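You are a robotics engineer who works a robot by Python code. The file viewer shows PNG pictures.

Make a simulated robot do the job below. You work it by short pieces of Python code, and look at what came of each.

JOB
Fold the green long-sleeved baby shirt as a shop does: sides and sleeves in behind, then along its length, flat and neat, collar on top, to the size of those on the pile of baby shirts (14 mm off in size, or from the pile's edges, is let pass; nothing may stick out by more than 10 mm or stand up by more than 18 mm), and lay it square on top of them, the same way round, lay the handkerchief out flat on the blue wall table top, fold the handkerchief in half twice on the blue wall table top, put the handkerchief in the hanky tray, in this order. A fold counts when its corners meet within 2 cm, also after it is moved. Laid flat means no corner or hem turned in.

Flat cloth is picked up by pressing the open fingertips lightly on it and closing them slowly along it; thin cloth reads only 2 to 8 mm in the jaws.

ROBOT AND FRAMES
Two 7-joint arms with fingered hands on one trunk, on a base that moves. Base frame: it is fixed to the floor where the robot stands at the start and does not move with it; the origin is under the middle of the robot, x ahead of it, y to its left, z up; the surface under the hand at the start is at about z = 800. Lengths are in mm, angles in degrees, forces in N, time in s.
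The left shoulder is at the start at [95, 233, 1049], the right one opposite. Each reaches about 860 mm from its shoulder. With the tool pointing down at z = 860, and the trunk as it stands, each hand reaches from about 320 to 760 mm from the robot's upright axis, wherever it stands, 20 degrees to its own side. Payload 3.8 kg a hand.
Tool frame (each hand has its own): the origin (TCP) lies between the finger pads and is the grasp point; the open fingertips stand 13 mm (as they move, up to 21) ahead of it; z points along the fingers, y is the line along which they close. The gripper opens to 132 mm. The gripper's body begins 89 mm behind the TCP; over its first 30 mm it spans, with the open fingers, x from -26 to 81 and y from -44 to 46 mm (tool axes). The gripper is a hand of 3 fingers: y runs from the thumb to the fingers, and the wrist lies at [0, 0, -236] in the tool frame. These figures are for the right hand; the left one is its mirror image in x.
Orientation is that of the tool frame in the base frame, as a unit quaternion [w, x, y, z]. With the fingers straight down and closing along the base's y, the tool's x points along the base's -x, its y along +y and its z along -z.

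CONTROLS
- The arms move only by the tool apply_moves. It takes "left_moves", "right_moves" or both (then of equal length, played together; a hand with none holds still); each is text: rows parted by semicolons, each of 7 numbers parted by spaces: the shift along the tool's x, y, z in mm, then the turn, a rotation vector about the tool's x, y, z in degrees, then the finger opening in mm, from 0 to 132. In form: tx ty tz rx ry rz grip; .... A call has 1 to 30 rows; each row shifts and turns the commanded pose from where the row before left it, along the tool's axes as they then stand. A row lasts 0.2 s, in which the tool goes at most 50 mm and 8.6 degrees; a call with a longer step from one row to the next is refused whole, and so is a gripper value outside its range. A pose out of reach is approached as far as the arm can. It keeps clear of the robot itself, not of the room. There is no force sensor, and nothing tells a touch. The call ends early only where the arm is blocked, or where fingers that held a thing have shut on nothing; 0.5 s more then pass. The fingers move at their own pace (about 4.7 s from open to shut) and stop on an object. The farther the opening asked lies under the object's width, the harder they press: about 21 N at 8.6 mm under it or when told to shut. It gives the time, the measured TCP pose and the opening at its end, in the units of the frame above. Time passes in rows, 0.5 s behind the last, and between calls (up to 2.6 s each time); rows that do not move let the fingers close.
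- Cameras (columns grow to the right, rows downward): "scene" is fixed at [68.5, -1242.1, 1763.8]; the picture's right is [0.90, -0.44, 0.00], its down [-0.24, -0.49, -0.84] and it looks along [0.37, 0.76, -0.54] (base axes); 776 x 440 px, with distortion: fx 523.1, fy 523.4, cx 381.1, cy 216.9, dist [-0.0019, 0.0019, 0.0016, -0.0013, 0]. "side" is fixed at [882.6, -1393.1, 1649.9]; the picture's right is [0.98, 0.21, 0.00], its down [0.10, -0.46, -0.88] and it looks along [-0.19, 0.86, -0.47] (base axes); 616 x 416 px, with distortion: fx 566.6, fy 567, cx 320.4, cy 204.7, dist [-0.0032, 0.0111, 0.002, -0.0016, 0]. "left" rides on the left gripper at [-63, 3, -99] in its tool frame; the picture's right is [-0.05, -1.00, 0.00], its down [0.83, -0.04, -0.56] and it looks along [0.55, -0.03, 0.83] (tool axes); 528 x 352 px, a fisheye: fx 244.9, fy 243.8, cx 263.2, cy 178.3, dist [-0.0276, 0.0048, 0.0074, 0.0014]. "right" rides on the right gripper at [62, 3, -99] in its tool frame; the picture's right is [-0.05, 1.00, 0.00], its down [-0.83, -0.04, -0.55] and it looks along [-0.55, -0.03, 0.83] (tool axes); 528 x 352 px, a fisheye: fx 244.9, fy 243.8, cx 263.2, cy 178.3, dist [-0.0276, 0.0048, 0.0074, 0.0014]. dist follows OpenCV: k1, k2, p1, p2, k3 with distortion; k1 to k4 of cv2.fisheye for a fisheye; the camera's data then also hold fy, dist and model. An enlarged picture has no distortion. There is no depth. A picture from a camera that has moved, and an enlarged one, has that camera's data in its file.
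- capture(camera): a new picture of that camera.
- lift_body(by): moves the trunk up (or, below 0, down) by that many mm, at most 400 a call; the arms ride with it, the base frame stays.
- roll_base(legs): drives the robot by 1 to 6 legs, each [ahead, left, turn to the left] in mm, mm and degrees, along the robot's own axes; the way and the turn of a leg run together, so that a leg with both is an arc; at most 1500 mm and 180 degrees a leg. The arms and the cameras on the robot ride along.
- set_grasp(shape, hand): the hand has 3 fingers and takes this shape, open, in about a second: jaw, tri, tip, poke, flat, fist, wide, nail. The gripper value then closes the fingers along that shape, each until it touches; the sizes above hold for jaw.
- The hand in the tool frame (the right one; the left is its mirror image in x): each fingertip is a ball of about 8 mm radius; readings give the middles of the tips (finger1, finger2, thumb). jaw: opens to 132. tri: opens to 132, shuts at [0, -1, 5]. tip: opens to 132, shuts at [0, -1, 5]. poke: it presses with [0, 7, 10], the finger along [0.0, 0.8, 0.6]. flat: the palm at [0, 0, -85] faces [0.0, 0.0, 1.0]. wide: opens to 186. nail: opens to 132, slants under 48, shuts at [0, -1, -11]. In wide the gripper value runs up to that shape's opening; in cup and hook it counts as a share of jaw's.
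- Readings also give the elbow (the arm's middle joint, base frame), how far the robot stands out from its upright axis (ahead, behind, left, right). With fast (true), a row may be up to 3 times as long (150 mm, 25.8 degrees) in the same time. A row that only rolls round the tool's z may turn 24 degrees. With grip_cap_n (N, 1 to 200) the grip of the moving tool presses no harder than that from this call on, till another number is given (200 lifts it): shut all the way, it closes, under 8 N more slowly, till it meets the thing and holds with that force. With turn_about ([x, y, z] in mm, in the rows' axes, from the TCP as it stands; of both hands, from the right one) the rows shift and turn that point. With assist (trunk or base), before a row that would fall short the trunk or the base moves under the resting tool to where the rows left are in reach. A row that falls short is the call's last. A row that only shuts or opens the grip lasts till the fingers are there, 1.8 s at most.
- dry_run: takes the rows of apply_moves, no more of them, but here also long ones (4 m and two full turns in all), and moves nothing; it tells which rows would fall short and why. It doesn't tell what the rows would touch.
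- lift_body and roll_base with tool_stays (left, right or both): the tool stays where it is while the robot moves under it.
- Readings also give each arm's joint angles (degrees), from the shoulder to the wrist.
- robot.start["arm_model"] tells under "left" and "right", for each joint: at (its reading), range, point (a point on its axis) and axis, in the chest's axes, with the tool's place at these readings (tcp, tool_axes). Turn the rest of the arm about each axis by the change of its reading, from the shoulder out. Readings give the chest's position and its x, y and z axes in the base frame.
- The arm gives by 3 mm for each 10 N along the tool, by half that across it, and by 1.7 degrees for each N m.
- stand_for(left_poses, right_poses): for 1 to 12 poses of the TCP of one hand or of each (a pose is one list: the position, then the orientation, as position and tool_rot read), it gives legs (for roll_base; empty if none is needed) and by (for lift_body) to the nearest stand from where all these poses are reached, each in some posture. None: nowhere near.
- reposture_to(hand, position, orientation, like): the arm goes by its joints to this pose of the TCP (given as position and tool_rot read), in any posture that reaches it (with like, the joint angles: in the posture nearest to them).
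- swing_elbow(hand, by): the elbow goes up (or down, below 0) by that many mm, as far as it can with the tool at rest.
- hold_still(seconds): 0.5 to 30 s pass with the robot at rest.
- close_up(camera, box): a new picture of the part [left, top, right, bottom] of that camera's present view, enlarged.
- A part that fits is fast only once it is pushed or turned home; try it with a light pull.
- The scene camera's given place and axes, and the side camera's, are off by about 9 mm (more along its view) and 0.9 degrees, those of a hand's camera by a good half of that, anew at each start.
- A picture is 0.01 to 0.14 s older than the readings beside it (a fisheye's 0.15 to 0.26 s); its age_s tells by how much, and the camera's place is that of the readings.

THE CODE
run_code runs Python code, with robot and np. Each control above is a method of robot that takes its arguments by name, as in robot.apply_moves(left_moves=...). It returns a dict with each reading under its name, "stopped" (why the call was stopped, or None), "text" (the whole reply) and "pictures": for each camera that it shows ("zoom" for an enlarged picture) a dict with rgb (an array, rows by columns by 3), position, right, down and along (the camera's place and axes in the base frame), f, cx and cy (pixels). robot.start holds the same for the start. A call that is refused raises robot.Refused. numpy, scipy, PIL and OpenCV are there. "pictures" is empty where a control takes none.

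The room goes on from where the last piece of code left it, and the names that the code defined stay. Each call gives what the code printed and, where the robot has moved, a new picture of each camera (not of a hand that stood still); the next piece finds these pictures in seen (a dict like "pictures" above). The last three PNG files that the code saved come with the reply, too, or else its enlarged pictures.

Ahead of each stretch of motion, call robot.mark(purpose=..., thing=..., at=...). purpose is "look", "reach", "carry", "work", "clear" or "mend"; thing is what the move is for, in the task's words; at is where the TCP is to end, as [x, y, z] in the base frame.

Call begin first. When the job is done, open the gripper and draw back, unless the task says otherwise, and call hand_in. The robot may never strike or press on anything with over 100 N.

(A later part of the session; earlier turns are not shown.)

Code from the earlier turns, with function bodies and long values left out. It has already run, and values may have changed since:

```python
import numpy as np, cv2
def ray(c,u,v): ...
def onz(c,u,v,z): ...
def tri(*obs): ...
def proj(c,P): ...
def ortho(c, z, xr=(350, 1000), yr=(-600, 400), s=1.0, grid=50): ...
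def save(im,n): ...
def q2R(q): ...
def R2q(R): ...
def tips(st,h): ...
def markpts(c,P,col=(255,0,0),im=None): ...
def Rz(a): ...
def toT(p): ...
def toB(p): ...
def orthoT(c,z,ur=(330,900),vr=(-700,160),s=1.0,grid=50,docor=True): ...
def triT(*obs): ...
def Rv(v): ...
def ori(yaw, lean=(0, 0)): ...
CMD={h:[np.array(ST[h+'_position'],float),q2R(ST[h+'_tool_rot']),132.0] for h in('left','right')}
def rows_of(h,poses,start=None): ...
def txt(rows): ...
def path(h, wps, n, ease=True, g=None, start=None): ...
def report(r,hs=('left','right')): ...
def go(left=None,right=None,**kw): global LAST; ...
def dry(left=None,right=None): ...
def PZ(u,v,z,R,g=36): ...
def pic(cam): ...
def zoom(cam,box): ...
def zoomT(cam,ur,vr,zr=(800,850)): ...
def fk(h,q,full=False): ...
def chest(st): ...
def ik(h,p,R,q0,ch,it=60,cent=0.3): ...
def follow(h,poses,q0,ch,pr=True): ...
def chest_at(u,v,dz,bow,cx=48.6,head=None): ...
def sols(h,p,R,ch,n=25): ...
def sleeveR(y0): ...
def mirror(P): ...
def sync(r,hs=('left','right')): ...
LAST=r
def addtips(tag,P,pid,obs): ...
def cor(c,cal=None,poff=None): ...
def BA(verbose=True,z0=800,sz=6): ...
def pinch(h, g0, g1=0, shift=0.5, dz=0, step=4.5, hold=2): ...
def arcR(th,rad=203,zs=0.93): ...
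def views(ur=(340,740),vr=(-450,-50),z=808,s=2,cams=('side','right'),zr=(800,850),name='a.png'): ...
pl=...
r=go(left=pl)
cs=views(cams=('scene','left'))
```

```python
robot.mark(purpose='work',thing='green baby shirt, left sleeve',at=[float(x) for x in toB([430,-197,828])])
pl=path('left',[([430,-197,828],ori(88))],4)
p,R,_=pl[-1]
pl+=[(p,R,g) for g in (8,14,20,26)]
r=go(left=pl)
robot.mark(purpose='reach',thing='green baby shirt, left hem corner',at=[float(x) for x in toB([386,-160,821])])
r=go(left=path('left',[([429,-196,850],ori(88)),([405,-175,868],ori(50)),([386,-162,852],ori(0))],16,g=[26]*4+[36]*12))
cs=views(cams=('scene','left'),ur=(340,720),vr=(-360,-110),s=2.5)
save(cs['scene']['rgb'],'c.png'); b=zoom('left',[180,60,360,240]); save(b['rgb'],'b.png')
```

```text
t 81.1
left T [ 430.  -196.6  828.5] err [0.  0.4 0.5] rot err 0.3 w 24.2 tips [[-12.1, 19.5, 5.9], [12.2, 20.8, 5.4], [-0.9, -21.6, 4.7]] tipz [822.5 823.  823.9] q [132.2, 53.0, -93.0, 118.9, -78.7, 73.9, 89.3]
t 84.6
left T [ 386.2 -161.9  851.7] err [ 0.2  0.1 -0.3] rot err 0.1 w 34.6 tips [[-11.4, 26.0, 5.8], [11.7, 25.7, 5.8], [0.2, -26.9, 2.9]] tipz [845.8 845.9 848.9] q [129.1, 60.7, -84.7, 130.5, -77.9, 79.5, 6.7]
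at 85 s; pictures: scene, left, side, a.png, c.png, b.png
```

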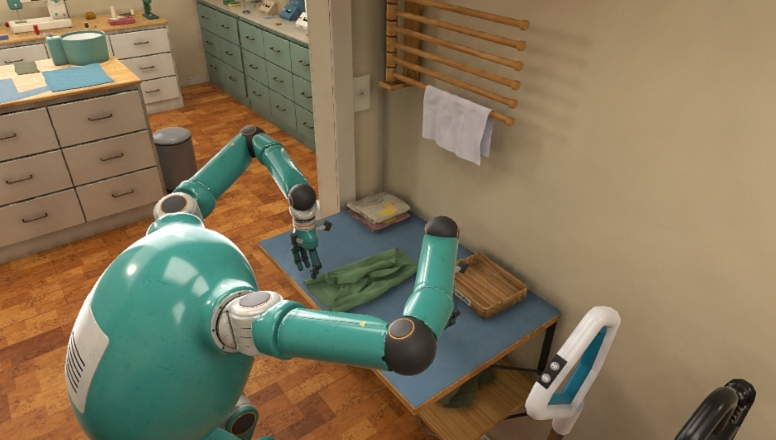

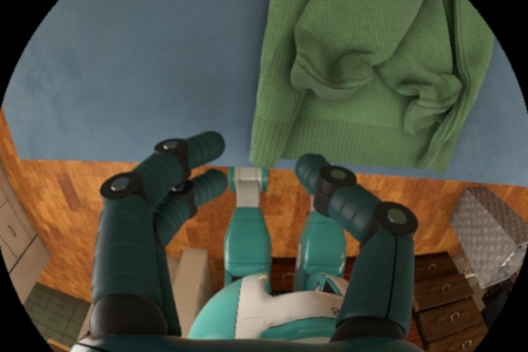

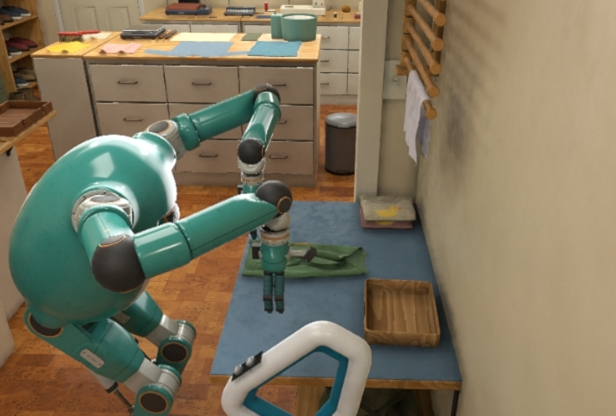

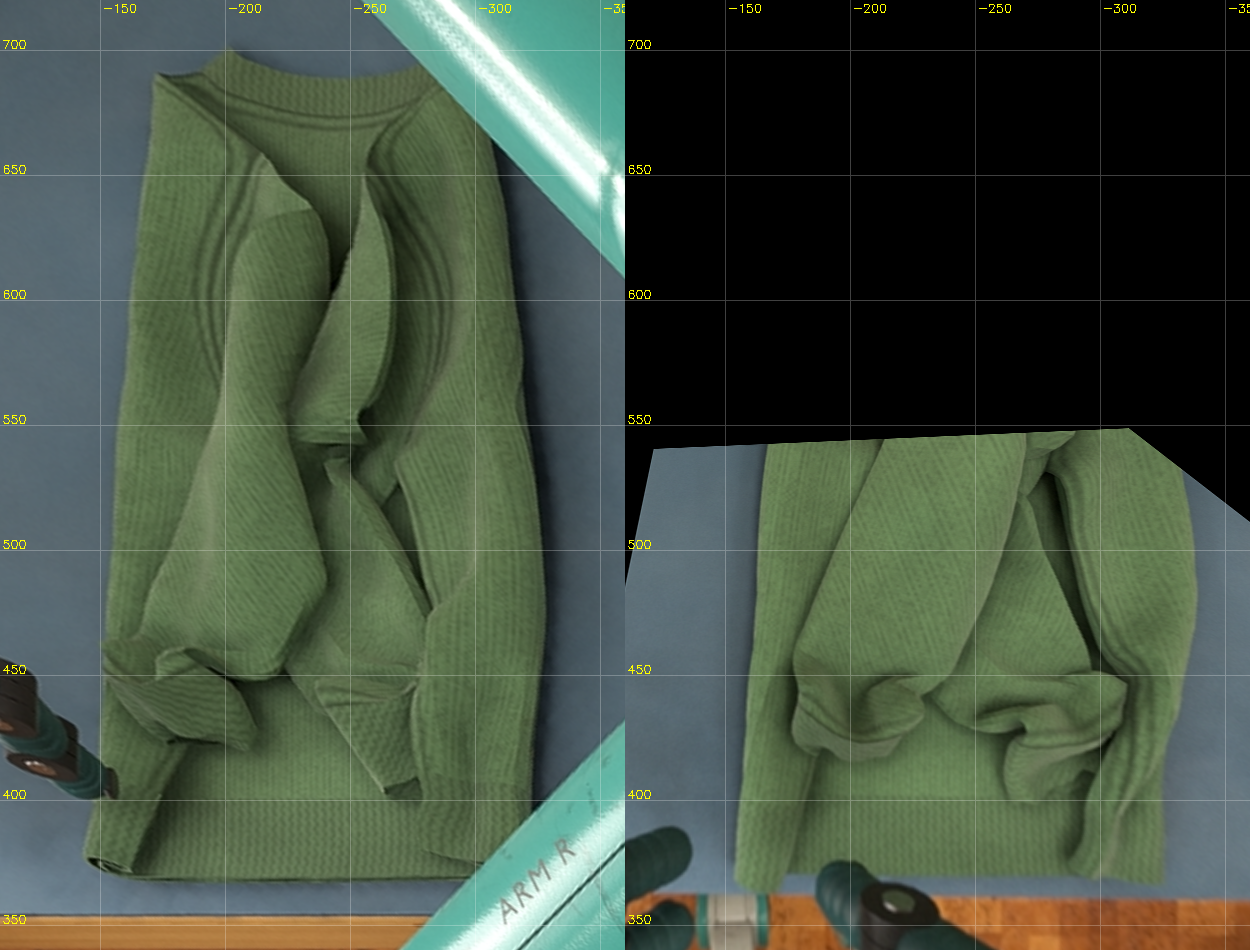

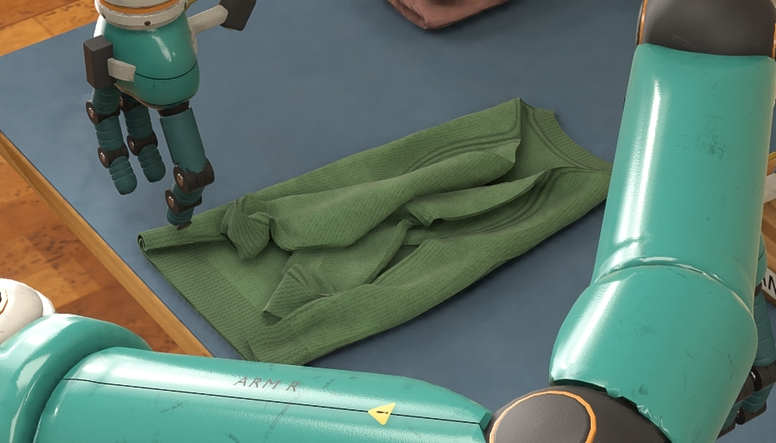

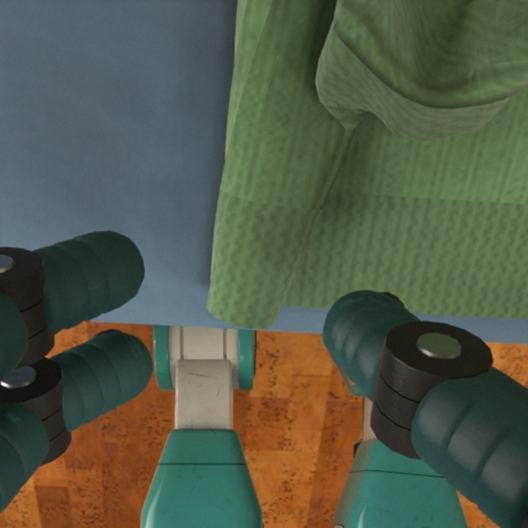

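```python
pl=path('left',[([387,-162,820],ori(0))],5)
r=go(left=pl)
r=go(left=pinch('left',36,shift=0.0,dz=-0.5),grip_cap_n=8)
a=zoomT('scene',(350,450),(-220,-120),(800,850)); b=zoom('left',[180,80,340,240]); save(a['rgb'],'a.png'); save(b['rgb'],'b.png')
```

```text
t 85.9
left T [ 386.5 -161.9  819.7] err [-0.5  0.1 -0.3] rot err 0.2 w 34.6 tips [[-11.4, 26.0, 5.8], [11.7, 25.7, 5.8], [0.2, -26.9, 2.9]] tipz [813.8 813.9 816.8] q [125.5, 59.3, -86.9, 130.9, -83.3, 77.5, 8.2]
t 89.6
left T [ 386.7 -161.9  820.2] err [-0.3  0.1  0.7] rot err 0.2 w 7.2 tips [[-10.5, 7.5, 4.1], [12.3, 8.9, 4.5], [0.3, -8.0, 3.4]] tipz [816.1 815.7 816.8] q [125.5, 59.3, -86.9, 131.0, -83.3, 77.5, 8.2]
at 90 s; pictures: scene, left, side, a.png, b.png
```

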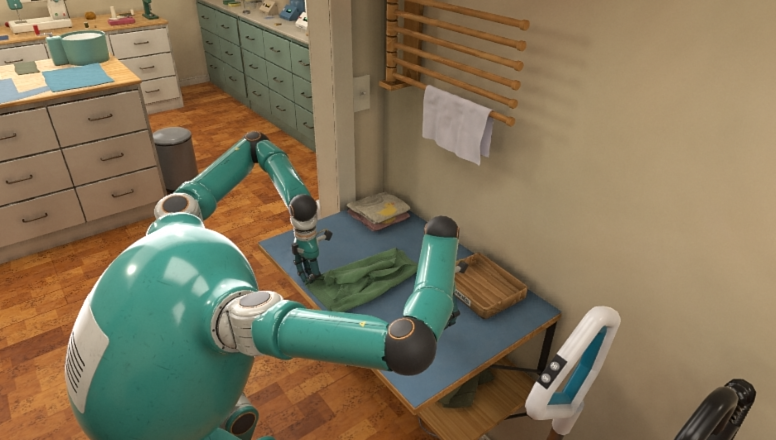

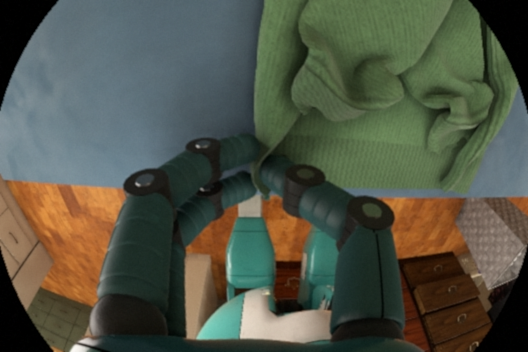

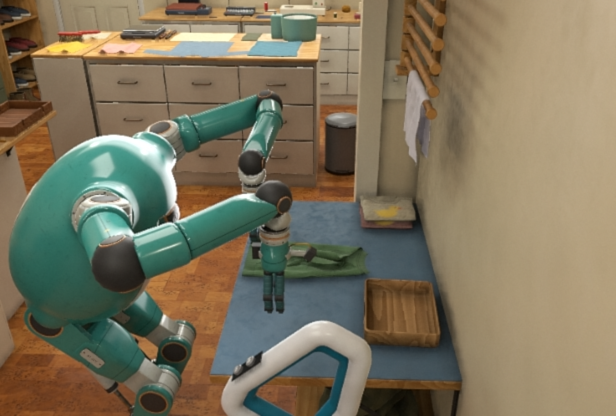

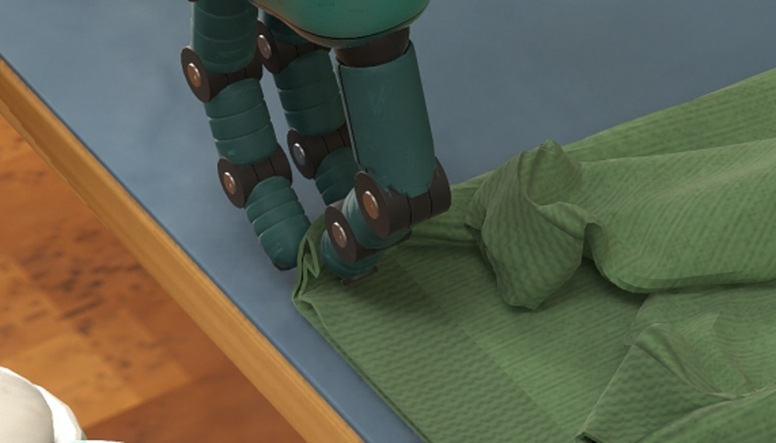

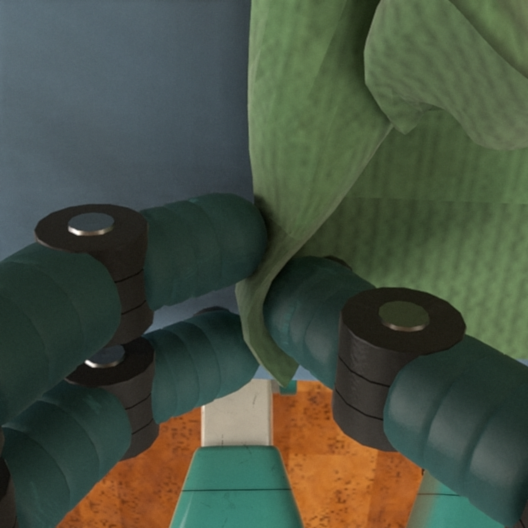

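```python
robot.mark(purpose='work',thing='green baby shirt, left hem corner',at=[float(x) for x in toB([387,-191,826])])
r=go(left=path('left',[([387,-175,831],ori(0,(0,-5))),([387,-191,826],ori(0,(0,-12)))],6))
cs=views(cams=('scene','left'),ur=(340,560),vr=(-360,-110),s=2.5,z=810)
a=zoomT('scene',(350,450),(-230,-130),(800,850)); save(a['rgb'],'b.png')
```

```text
t 91.2
left T [ 386.4 -191.3  826. ] err [-0.6 -0.3  0. ] rot err 0.2 w 4.1 tips [[-10.5, 7.5, 4.1], [12.5, 7.3, 3.7], [0.6, -6.3, 1.8]] tipz [823.5 823.9 822.9] q [130.5, 44.6, -88.8, 121.0, -78.3, 87.2, 12.7]
at 91 s; pictures: scene, left, side, a.png, b.png
```

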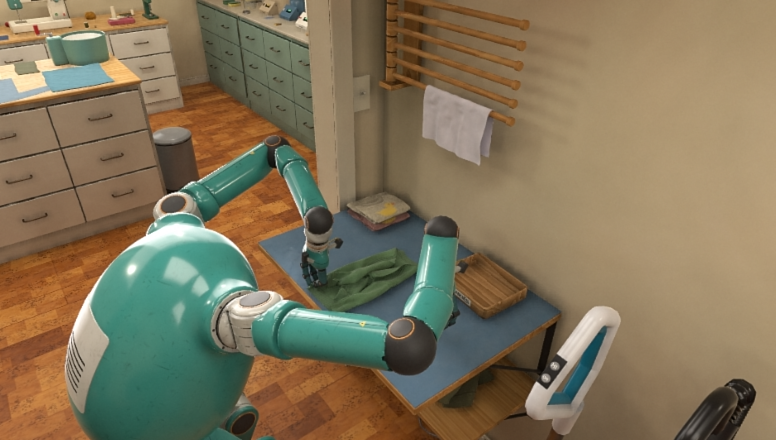

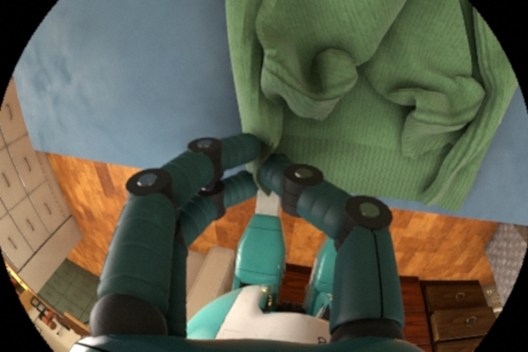

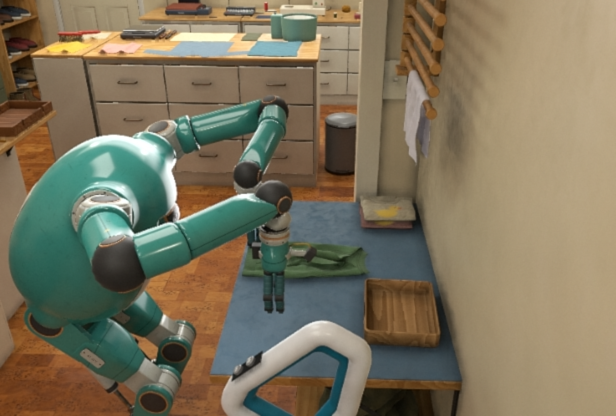

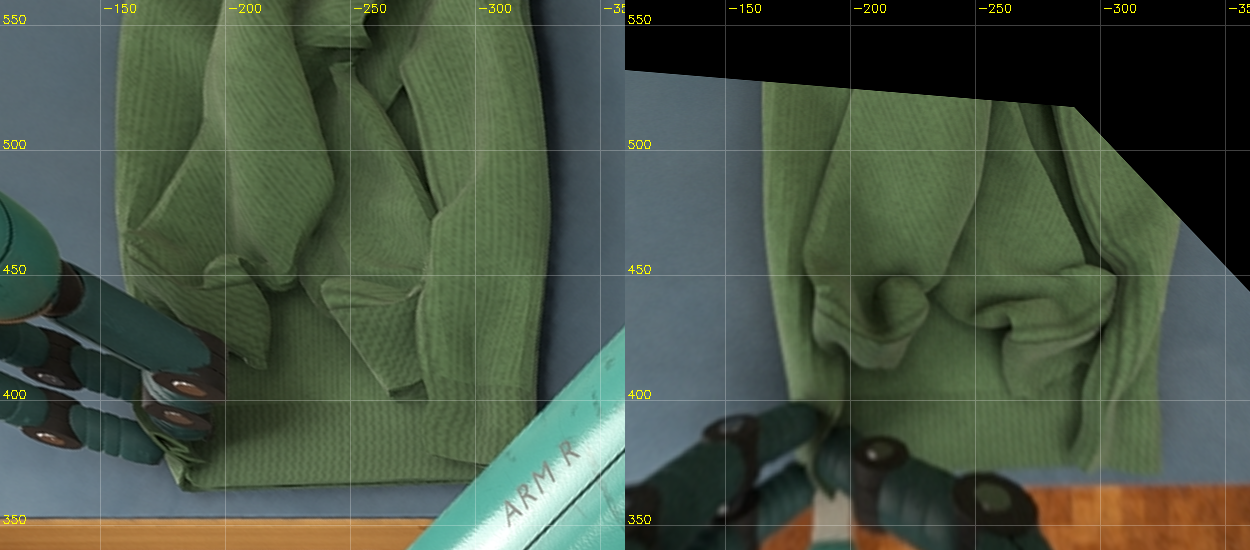

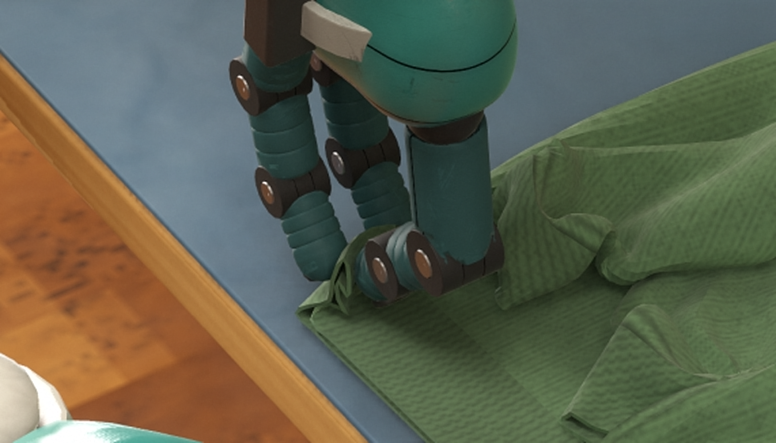

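```python
pl=path('left',[([386,-184,825],ori(0,(0,-8)))],2)
for g,v,z,l in[(7,-187,824,-5),(14,-191,823,-1),(21,-196,822.5,3),(28,-200,821,6),(28,-200,820,6),(28,-200,820,6)]: pl.append(PZ(386,v,z,ori(0,(0,l)),g))
r=go(left=pl)
robot.mark(purpose='reach',thing='green baby shirt, left shoulder',at=[float(x) for x in toB([675,-180,822])])
r=go(left=path('left',[([386,-199,850],ori(0,(0,6))),([460,-160,905],ori(0,(0,6))),([590,-130,925],ori(0,(0,10)))],13))
cs=views(cams=('scene','left'),ur=(340,730),vr=(-360,-110),s=2.5,z=812)
a=zoomT('scene',(350,720),(-340,-150),(800,850)); save(a['rgb'],'b.png'); save(cs['left']['rgb'],'c.png')
```

```text
t 93.1
left T [ 385.9 -200.2  820.8] err [-0.1 -0.2  0.8] rot err 0.4 w 29.5 tips [[-12.0, 23.3, 5.0], [12.3, 22.2, 4.5], [0.1, -23.4, 4.5]] tipz [813.5 814.1 818.7] q [124.3, 56.3, -84.9, 129.4, -84.8, 73.3, 10.1]
t 96.0
left T [ 590.2 -130.   925.7] err [0.2 0.  0.7] rot err 0.3 w 28.1 tips [[-11.8, 21.5, 5.1], [11.8, 22.3, 6.0], [0.1, -23.4, 4.5]] tipz [917.1 916.  925.2] q [126.5, 60.2, -78.5, 85.7, -70.8, 87.0, -35.5]
at 96 s; pictures: scene, left, side, a.png, b.png, c.png
```

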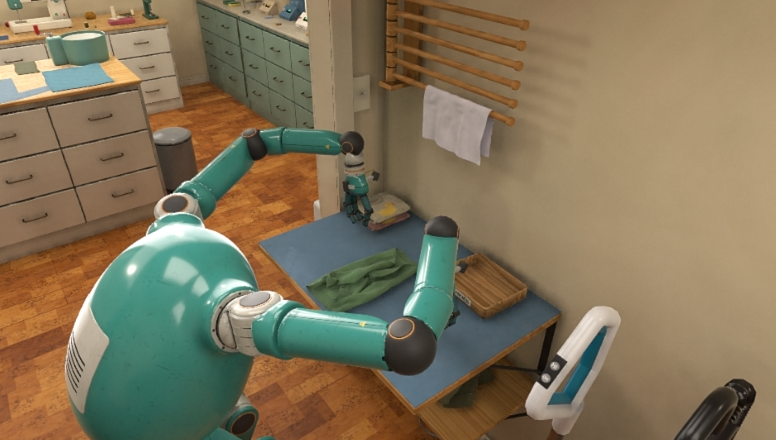

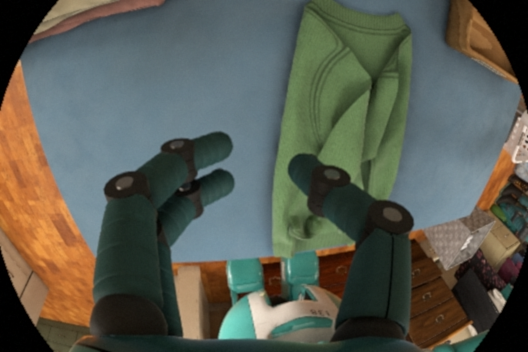

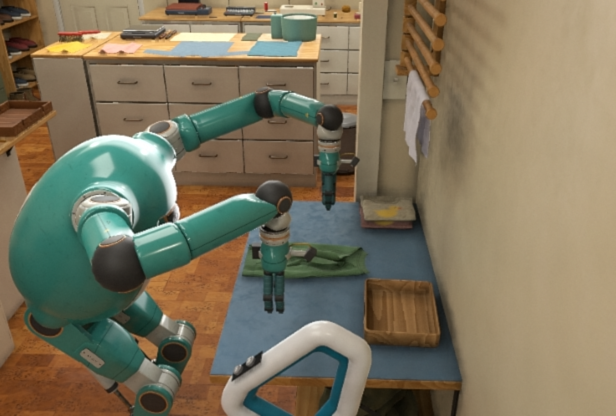

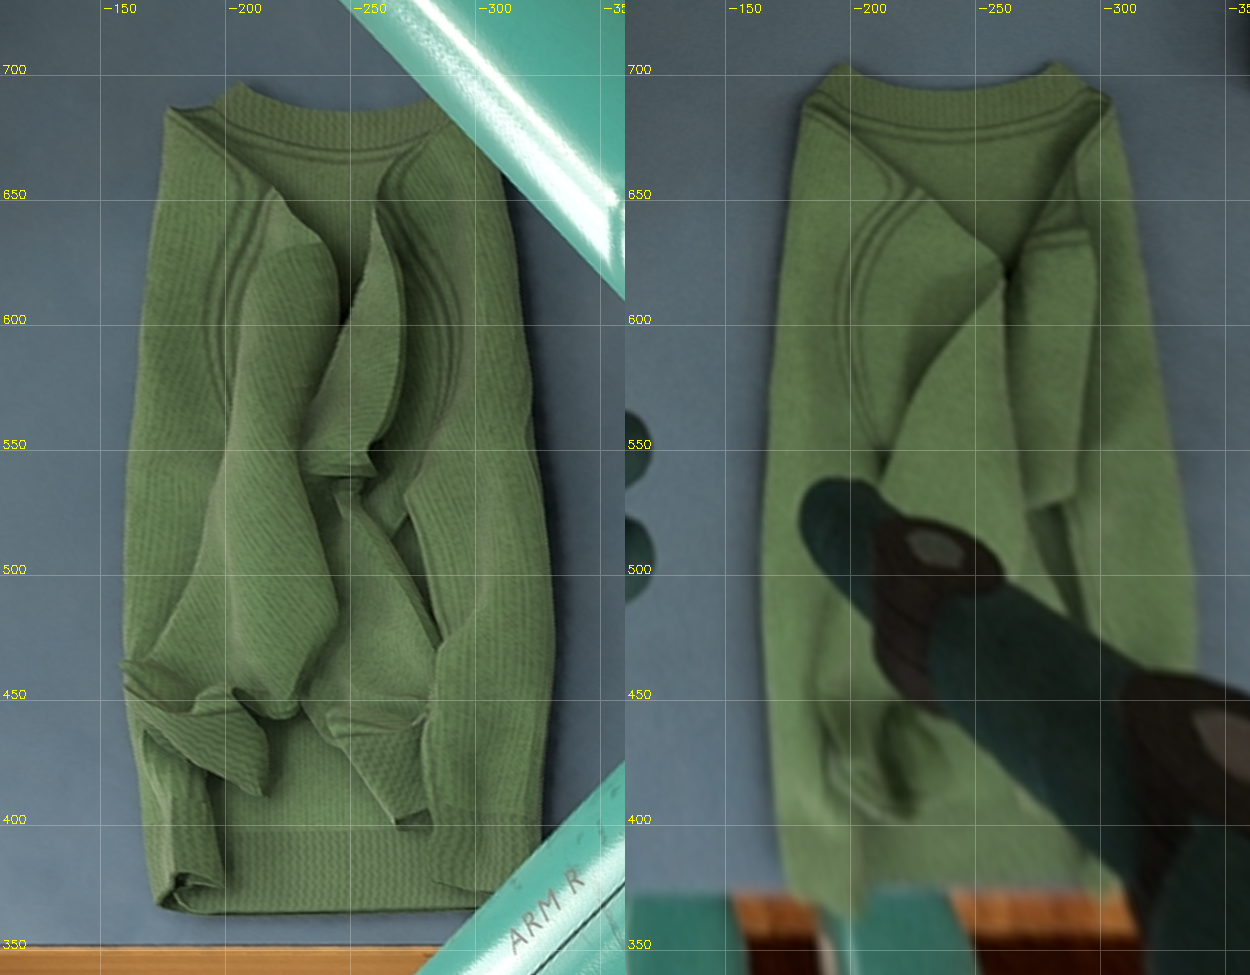

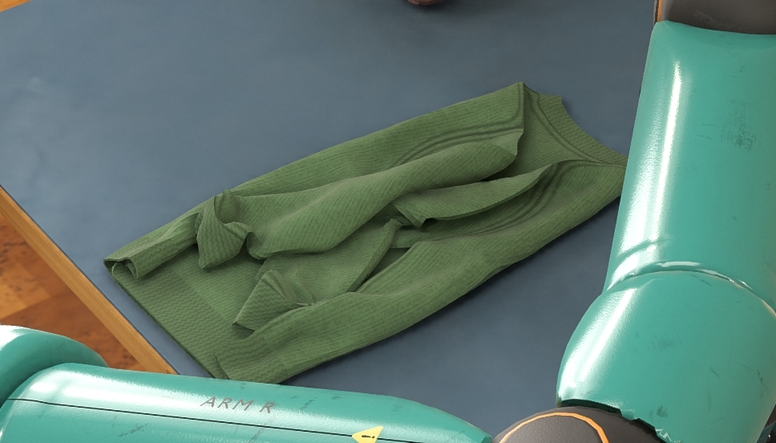

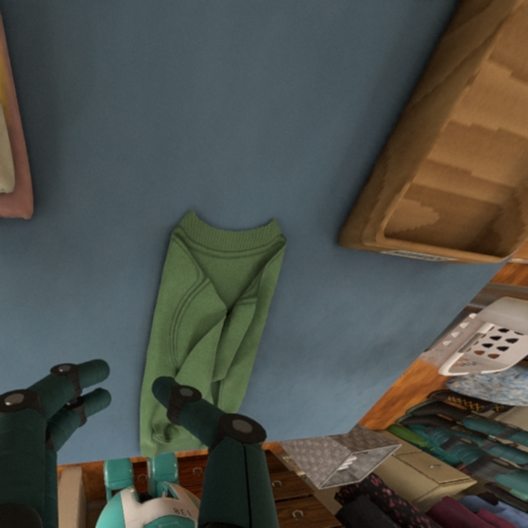

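```python
a=zoom('left',[255,0,425,170]); b=zoomT('side',(480,720),(-340,-150),(800,850)); c=zoom('right',[0,0,130,220]); d=zoomT('scene',(480,720),(-340,-150),(800,850))
save(np.hstack([a['rgb'],c['rgb']]),'a.png'); save(b['rgb'],'b.png'); save(d['rgb'],'c.png')
```

```text
at 96 s; pictures: a.png, b.png, c.png
```

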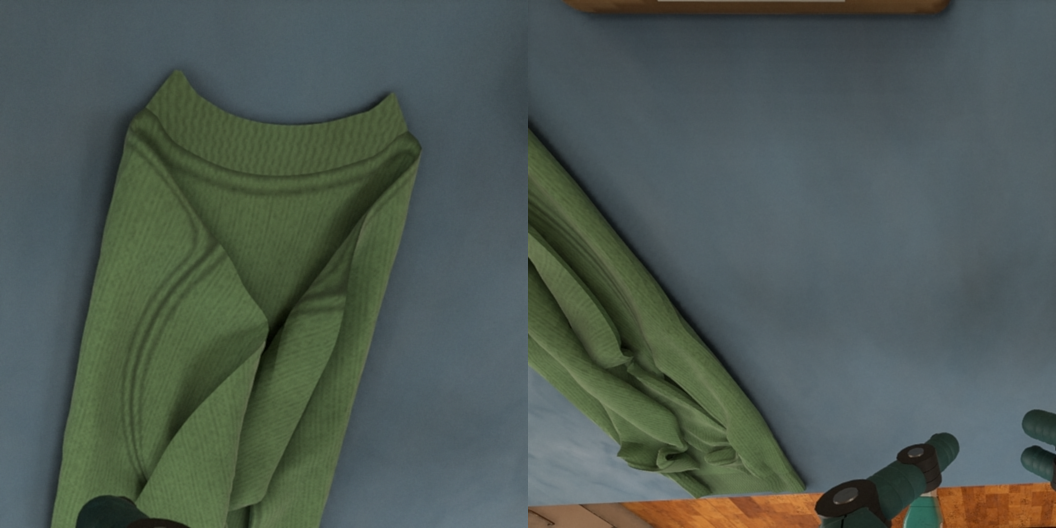

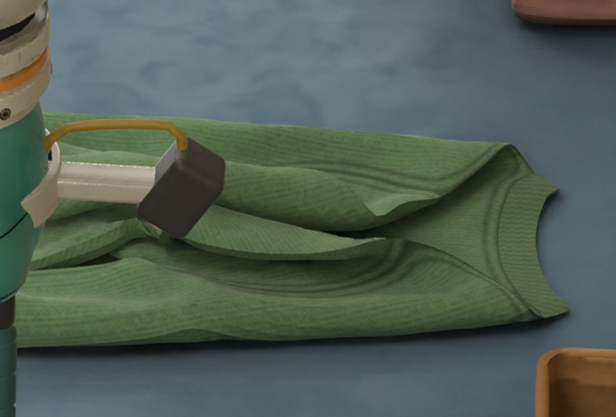

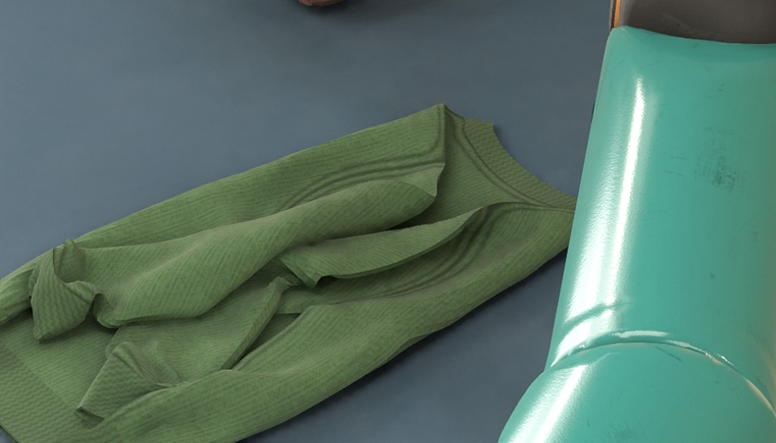

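```python
before=zoomT('scene',(400,720),(-340,-150),(800,850))
robot.mark(purpose='work',thing='green baby shirt, sleeve folds (pressing flat)',at=[float(x) for x in toB([555,-246,826])])
r=go(left=path('left',[([560,-230,890],ori(75)),([555,-246,860],ori(90)),([555,-246,826],ori(90))],16,g=70),grip_cap_n=200)
d=zoomT('scene',(400,720),(-340,-150),(800,850)); a=zoom('left',[130,40,400,260])
save(before['rgb'],'a.png'); save(d['rgb'],'b.png'); save(a['rgb'],'c.png')
```

```text
t 99.5
left T [ 555.  -246.   826.6] err [-0.   0.   0.6] rot err 0.2 w 69.4 tips [[-11.6, 43.3, 5.6], [12.6, 43.7, 5.5], [0.1, -44.3, 3.8]] tipz [821.1 821.1 822.7] q [130.7, 38.9, -94.3, 83.8, -73.8, 77.4, 70.1]
at 100 s; pictures: scene, left, side, a.png, b.png, c.png
```

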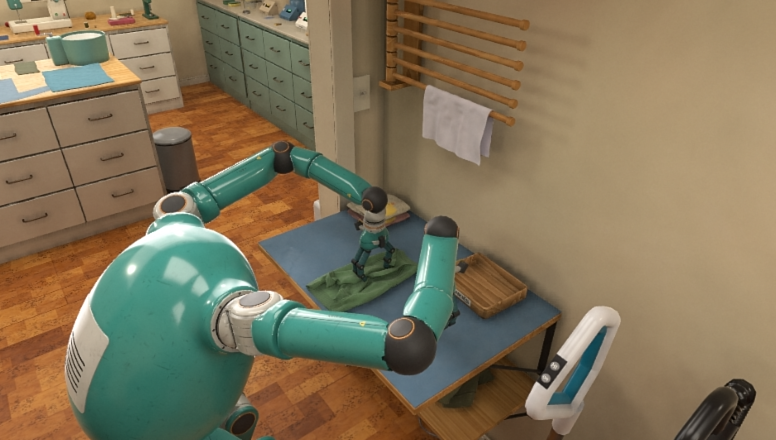

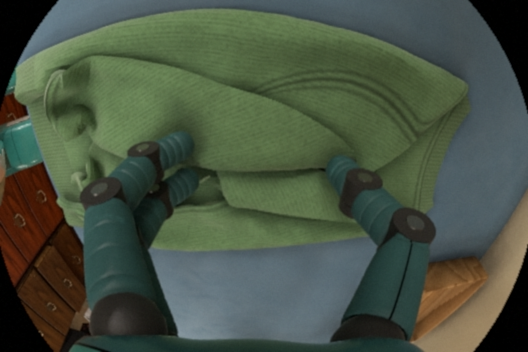

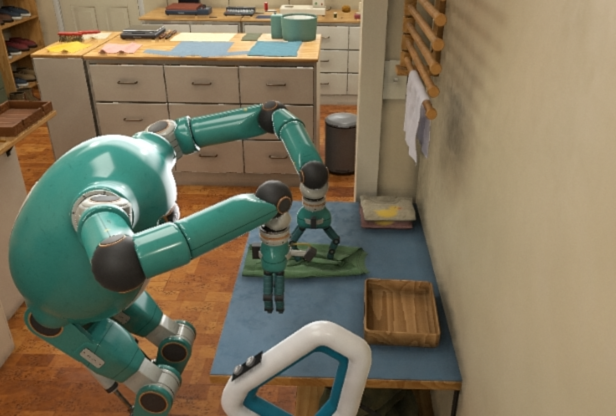

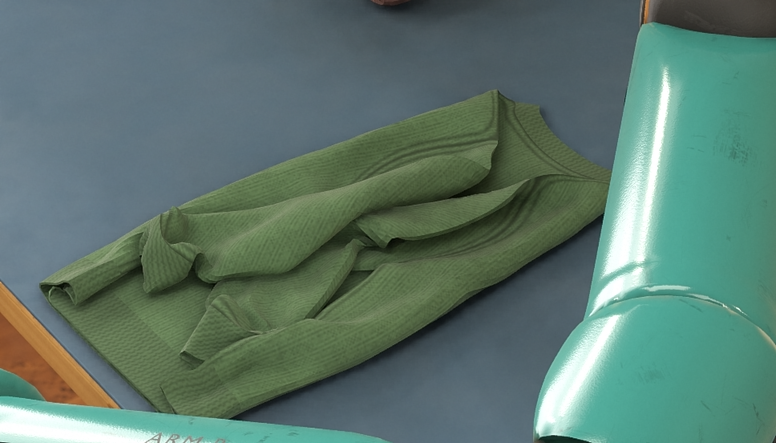

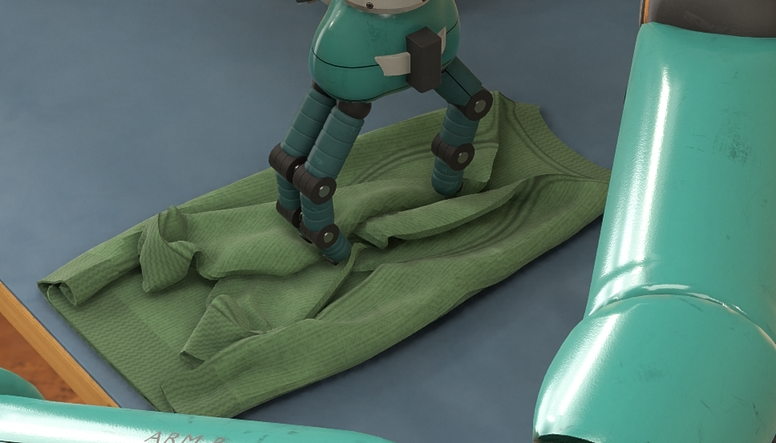

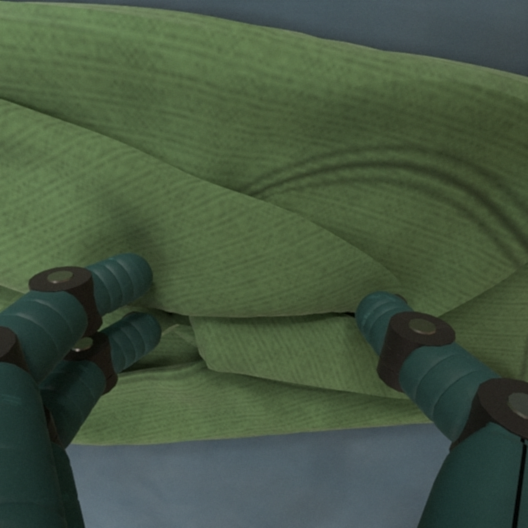

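```python
def flipP(v,sg):
    return [PZ(678,v,860,ori(90,(0,10*sg))),PZ(678,v,818,ori(90,(0,10*sg))),PZ(650,v,880,ori(90,(0,10*sg))),PZ(590,v,925,ori(90,(0,10*sg))),PZ(520,v,930,ori(90,(-5,10*sg))),PZ(450,v,895,ori(90,(-10,10*sg))),PZ(392,v,835,ori(90,(-15,10*sg)))]
ch=chest(LAST)
follow('left',flipP(-192,1),LAST['left_joint angles'],ch); follow('right',flipP(-297,-1),LAST['right_joint angles'],ch)
_=dry(left=flipP(-192,1),right=flipP(-297,-1))
```

```text
[ 678. -192.  860.] [126.0, 38.0, -88.0, 52.0, -69.0, 82.0, 40.0] err 0.0 margin 33 elbow [ 433.4   21.  1096. ]
[ 678. -192.  818.] [122.0, 38.0, -88.0, 53.0, -71.0, 78.0, 40.0] err 0.0 margin 37 elbow [ 435.9   23.2 1072.8]
[ 650. -192.  880.] [127.0, 44.0, -86.0, 64.0, -69.0, 82.0, 47.0] err 0.0 margin 33 elbow [ 427.    48.3 1110.8]
[ 590. -192.  925.] [131.0, 52.0, -84.0, 82.0, -68.0, 83.0, 58.0] err 0.0 margin 32 elbow [ 409.4   86.8 1141.6]
[ 520. -192.  930.] [132.0, 60.0, -81.0, 105.0, -74.0, 79.0, 74.0] err 0.0 margin 36 elbow [ 390.1  127.1 1150. ]
[ 450. -192.  895.] [129.0, 63.0, -79.0, 126.0, -84.0, 76.0, 92.0] err 0.0 margin 18 elbow [ 383.5  146.4 1139.3]
[ 392. -192.  835.] [123.0, 60.0, -82.0, 142.0, -102.0, 76.0, 113.0] err 0.0 margin 2 elbow [ 397.7  136.  1108.6]
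[ 678. -297.  860.] [124.0, 38.0, -83.0, 52.0, -72.0, 83.0, 40.0] err 0.0 margin 32 elbow [ 432.3 -508.6 1087.9]
[ 678. -297.  818.] [121.0, 38.0, -85.0, 53.0, -73.0, 79.0, 40.0] err 0.0 margin 36 elbow [ 434.1 -510.3 1068.1]
[ 650. -297.  880.] [127.0, 44.0, -85.0, 64.0, -70.0, 82.0, 46.0] err 0.0 margin 33 elbow [ 425.2 -535.2 1108.1]
[ 590. -297.  925.] [131.0, 52.0, -84.0, 82.0, -68.0, 83.0, 57.0] err 0.0 margin 32 elbow [ 406.9 -573.9 1140.4]
[ 520. -297.  930.] [132.0, 60.0, -80.0, 105.0, -74.0, 80.0, 73.0] err 0.0 margin 35 elbow [ 386.8 -614.8 1149.4]
[ 450. -297.  895.] [129.0, 64.0, -79.0, 126.0, -84.0, 76.0, 91.0] err 0.0 margin 18 elbow [ 379.2 -635.1 1138.8]
[ 392. -297.  835.] [123.0, 61.0, -82.0, 142.0, -102.0, 76.0, 112.0] err 0.0 margin 2 elbow [ 392.8 -626.2 1108.1]
every row is in reach
left fingertips at the last pose, as now bent (base frame): [[379.0, -114.0, 817.0], [384.0, -138.0, 820.0], [463.0, -108.0, 843.0]]
right fingertips at the last pose, as now bent (base frame): [[419.0, -235.0, 821.0], [414.0, -212.0, 824.0], [467.0, -216.0, 838.0]]
at 100 s; pictures: scene, side
```

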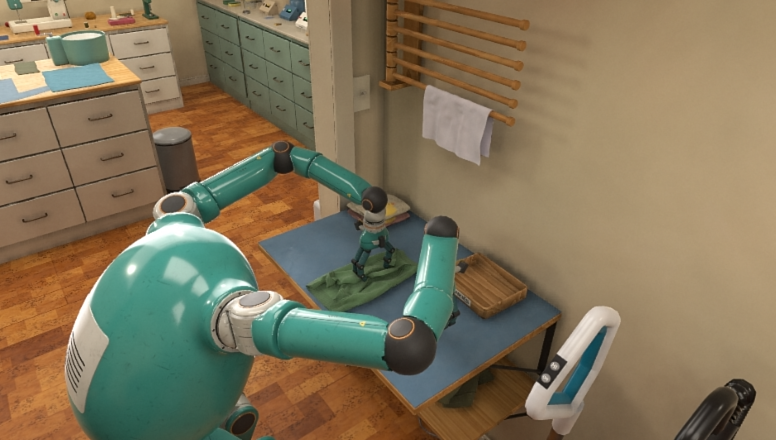

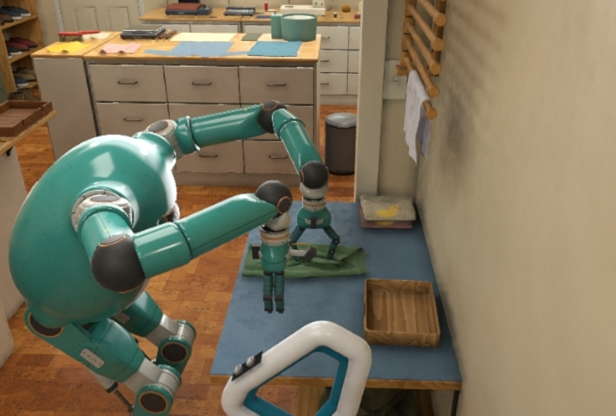

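```python
p,R,g=CMD['left']
r=go(left=[PZ(555,-246,823.5,R,70),PZ(555,-246,823.5,R,70)])
robot.mark(purpose='reach',thing='green baby shirt, both shoulders',at=[float(x) for x in toB([680,-244,818])])
pl=path('left',[([557,-244,860],ori(90)),([620,-205,885],ori(90,(0,5))),([680,-190,862],ori(90,(0,8)))],16,g=[70]*3+[38]*13)
pr=path('right',[([590,-440,935],ori(135,(0,-8))),([680,-299,862],ori(90,(0,-8)))],16,g=38)
r=go(left=pl,right=pr)
d=zoomT('scene',(400,720),(-340,-150),(800,850)); e=zoomT('side',(360,740),(-340,-150),(800,880))
cs=views(cams=('left','right'),ur=(480,760),vr=(-360,-130),s=2.5,z=808)
save(d['rgb'],'b.png'); save(e['rgb'],'c.png')
```

```text
t 100.3
left T [ 555.  -246.1  824.8] err [-0.  -0.1  1.3] rot err 0.2 w 69.4 tips [[-11.6, 43.3, 5.6], [12.6, 43.7, 5.5], [0.1, -44.3, 3.8]] tipz [819.3 819.3 820.9] q [130.5, 38.8, -94.3, 83.8, -74.0, 77.3, 70.1]
t 104.0
left T [ 679.6 -190.5  862.3] err [-0.4 -0.5  0.3] rot err 0.3 w 37.0 tips [[-12.2, 27.3, 6.7], [12.0, 27.9, 5.5], [-0.1, -28.2, 3.6]] tipz [854.  858.5 858.7] q [126.7, 36.8, -88.4, 50.2, -69.5, 83.3, 39.6]
right T [ 680.7 -300.   861.6] err [ 0.7 -1.  -0.4] rot err 0.3 w 37.2 tips [[12.2, 26.7, 5.0], [-12.6, 25.5, 6.1], [-0.3, -28.5, 3.9]] tipz [854.9 857.2 857.9] q [123.5, 36.8, -80.8, 50.1, -76.0, 86.2, 39.8]
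at 104 s; pictures: scene, right, left, side, a.png, b.png, c.png
```

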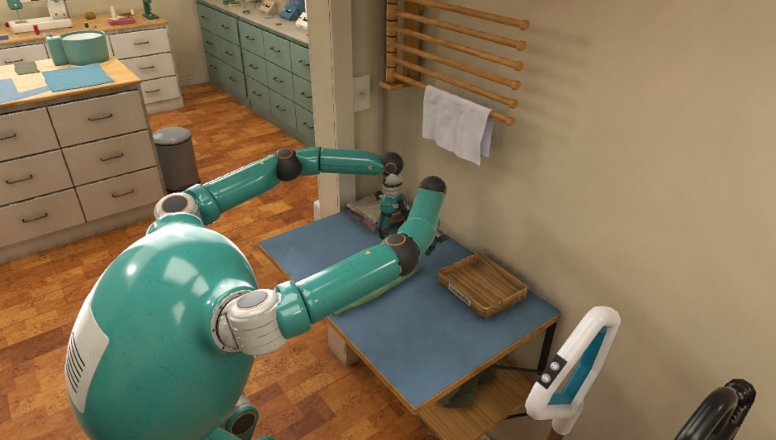

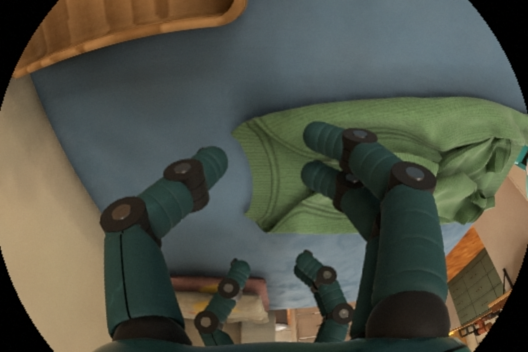

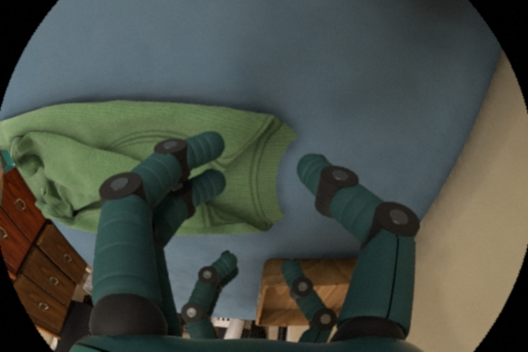

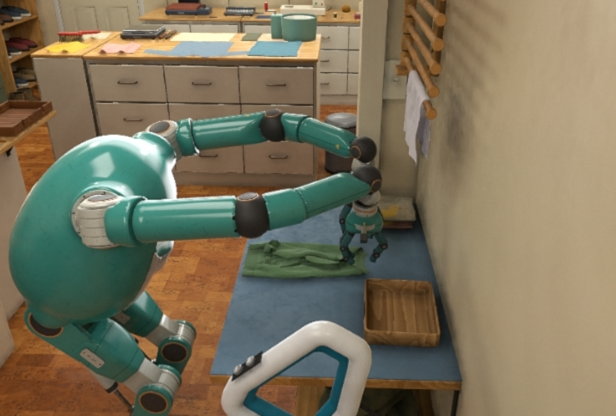

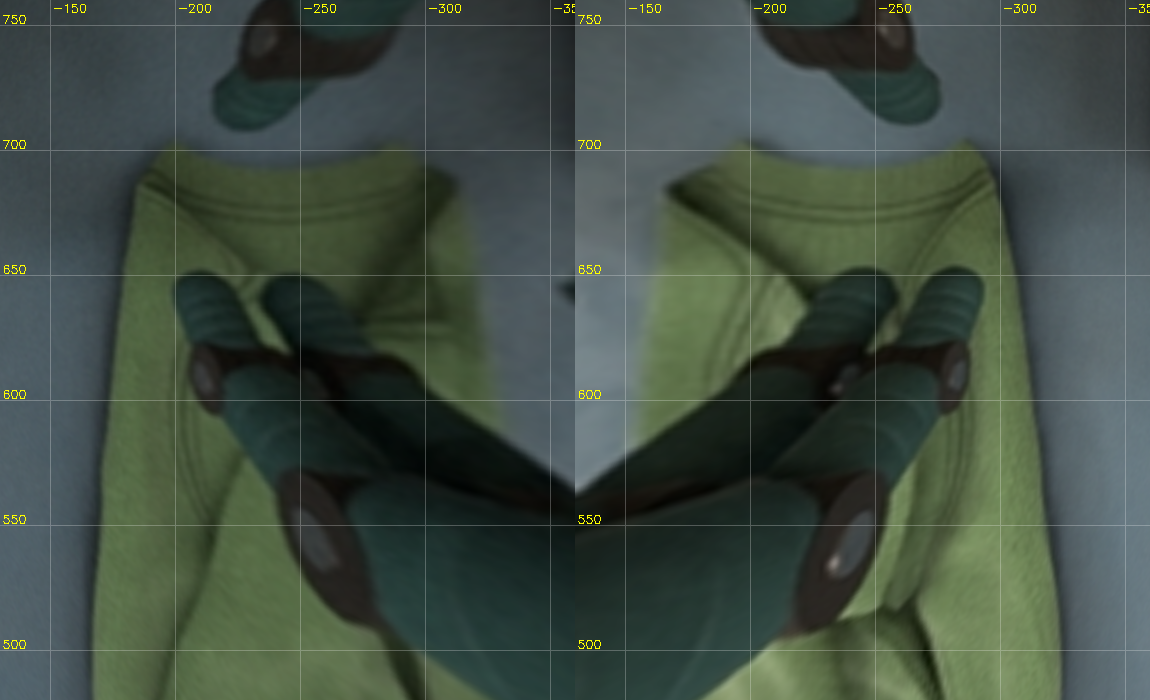

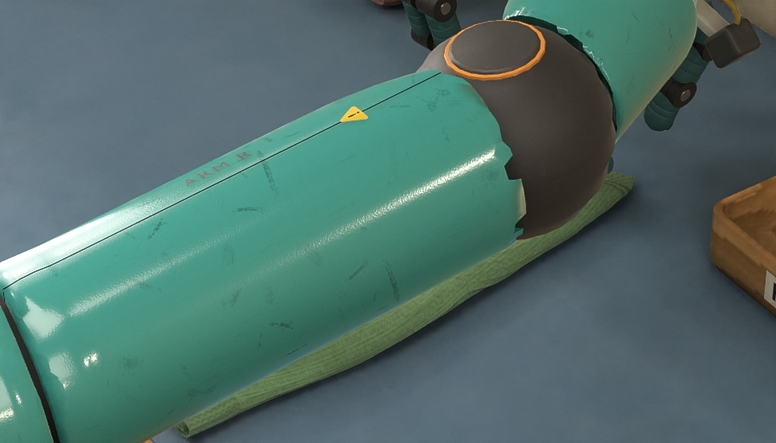

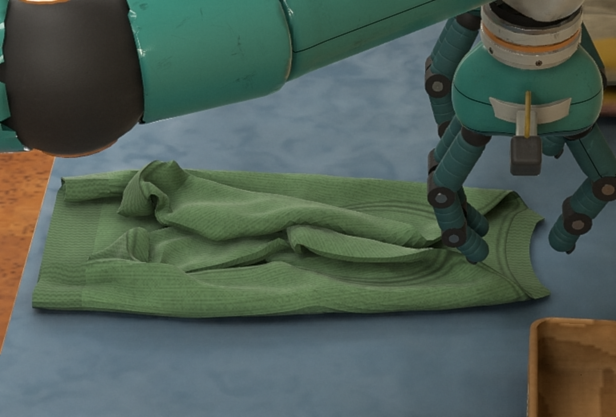

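```python
pl=path('left',[([689,-194,835],ori(90,(5,7))),([689,-194,818],ori(90,(5,7)))],7,g=30)
pr=path('right',[([689,-293,835],ori(90,(5,-7))),([689,-293,818],ori(90,(5,-7)))],7,g=30)
r=go(left=pl,right=pr)
a=zoom('left',[170,80,350,240]); b=zoom('right',[178,80,358,240]); e=zoomT('side',(620,750),(-330,-160),(800,860))
save(np.hstack([a['rgb'],b['rgb']]),'a.png'); save(e['rgb'],'b.png')
```

```text
t 105.8
left T [ 688.6 -193.5  819.5] err [-0.4  0.5  1.5] rot err 0.4 w 30.0 tips [[-12.6, 23.2, 4.8], [11.9, 23.3, 4.5], [0.2, -24.7, 3.9]] tipz [815.2 818.4 813.6] q [122.9, 26.0, -88.6, 29.7, -68.3, 87.8, 29.7]
right T [ 690.  -293.9  820.2] err [ 1.  -0.9  2.2] rot err 0.5 w 30.2 tips [[12.5, 22.4, 5.0], [-11.8, 23.3, 5.2], [0.0, -23.5, 4.8]] tipz [815.6 818.3 813.6] q [121.4, 24.9, -81.5, 27.7, -75.1, 89.9, 28.4]
at 106 s; pictures: scene, right, left, side, a.png, b.png
```

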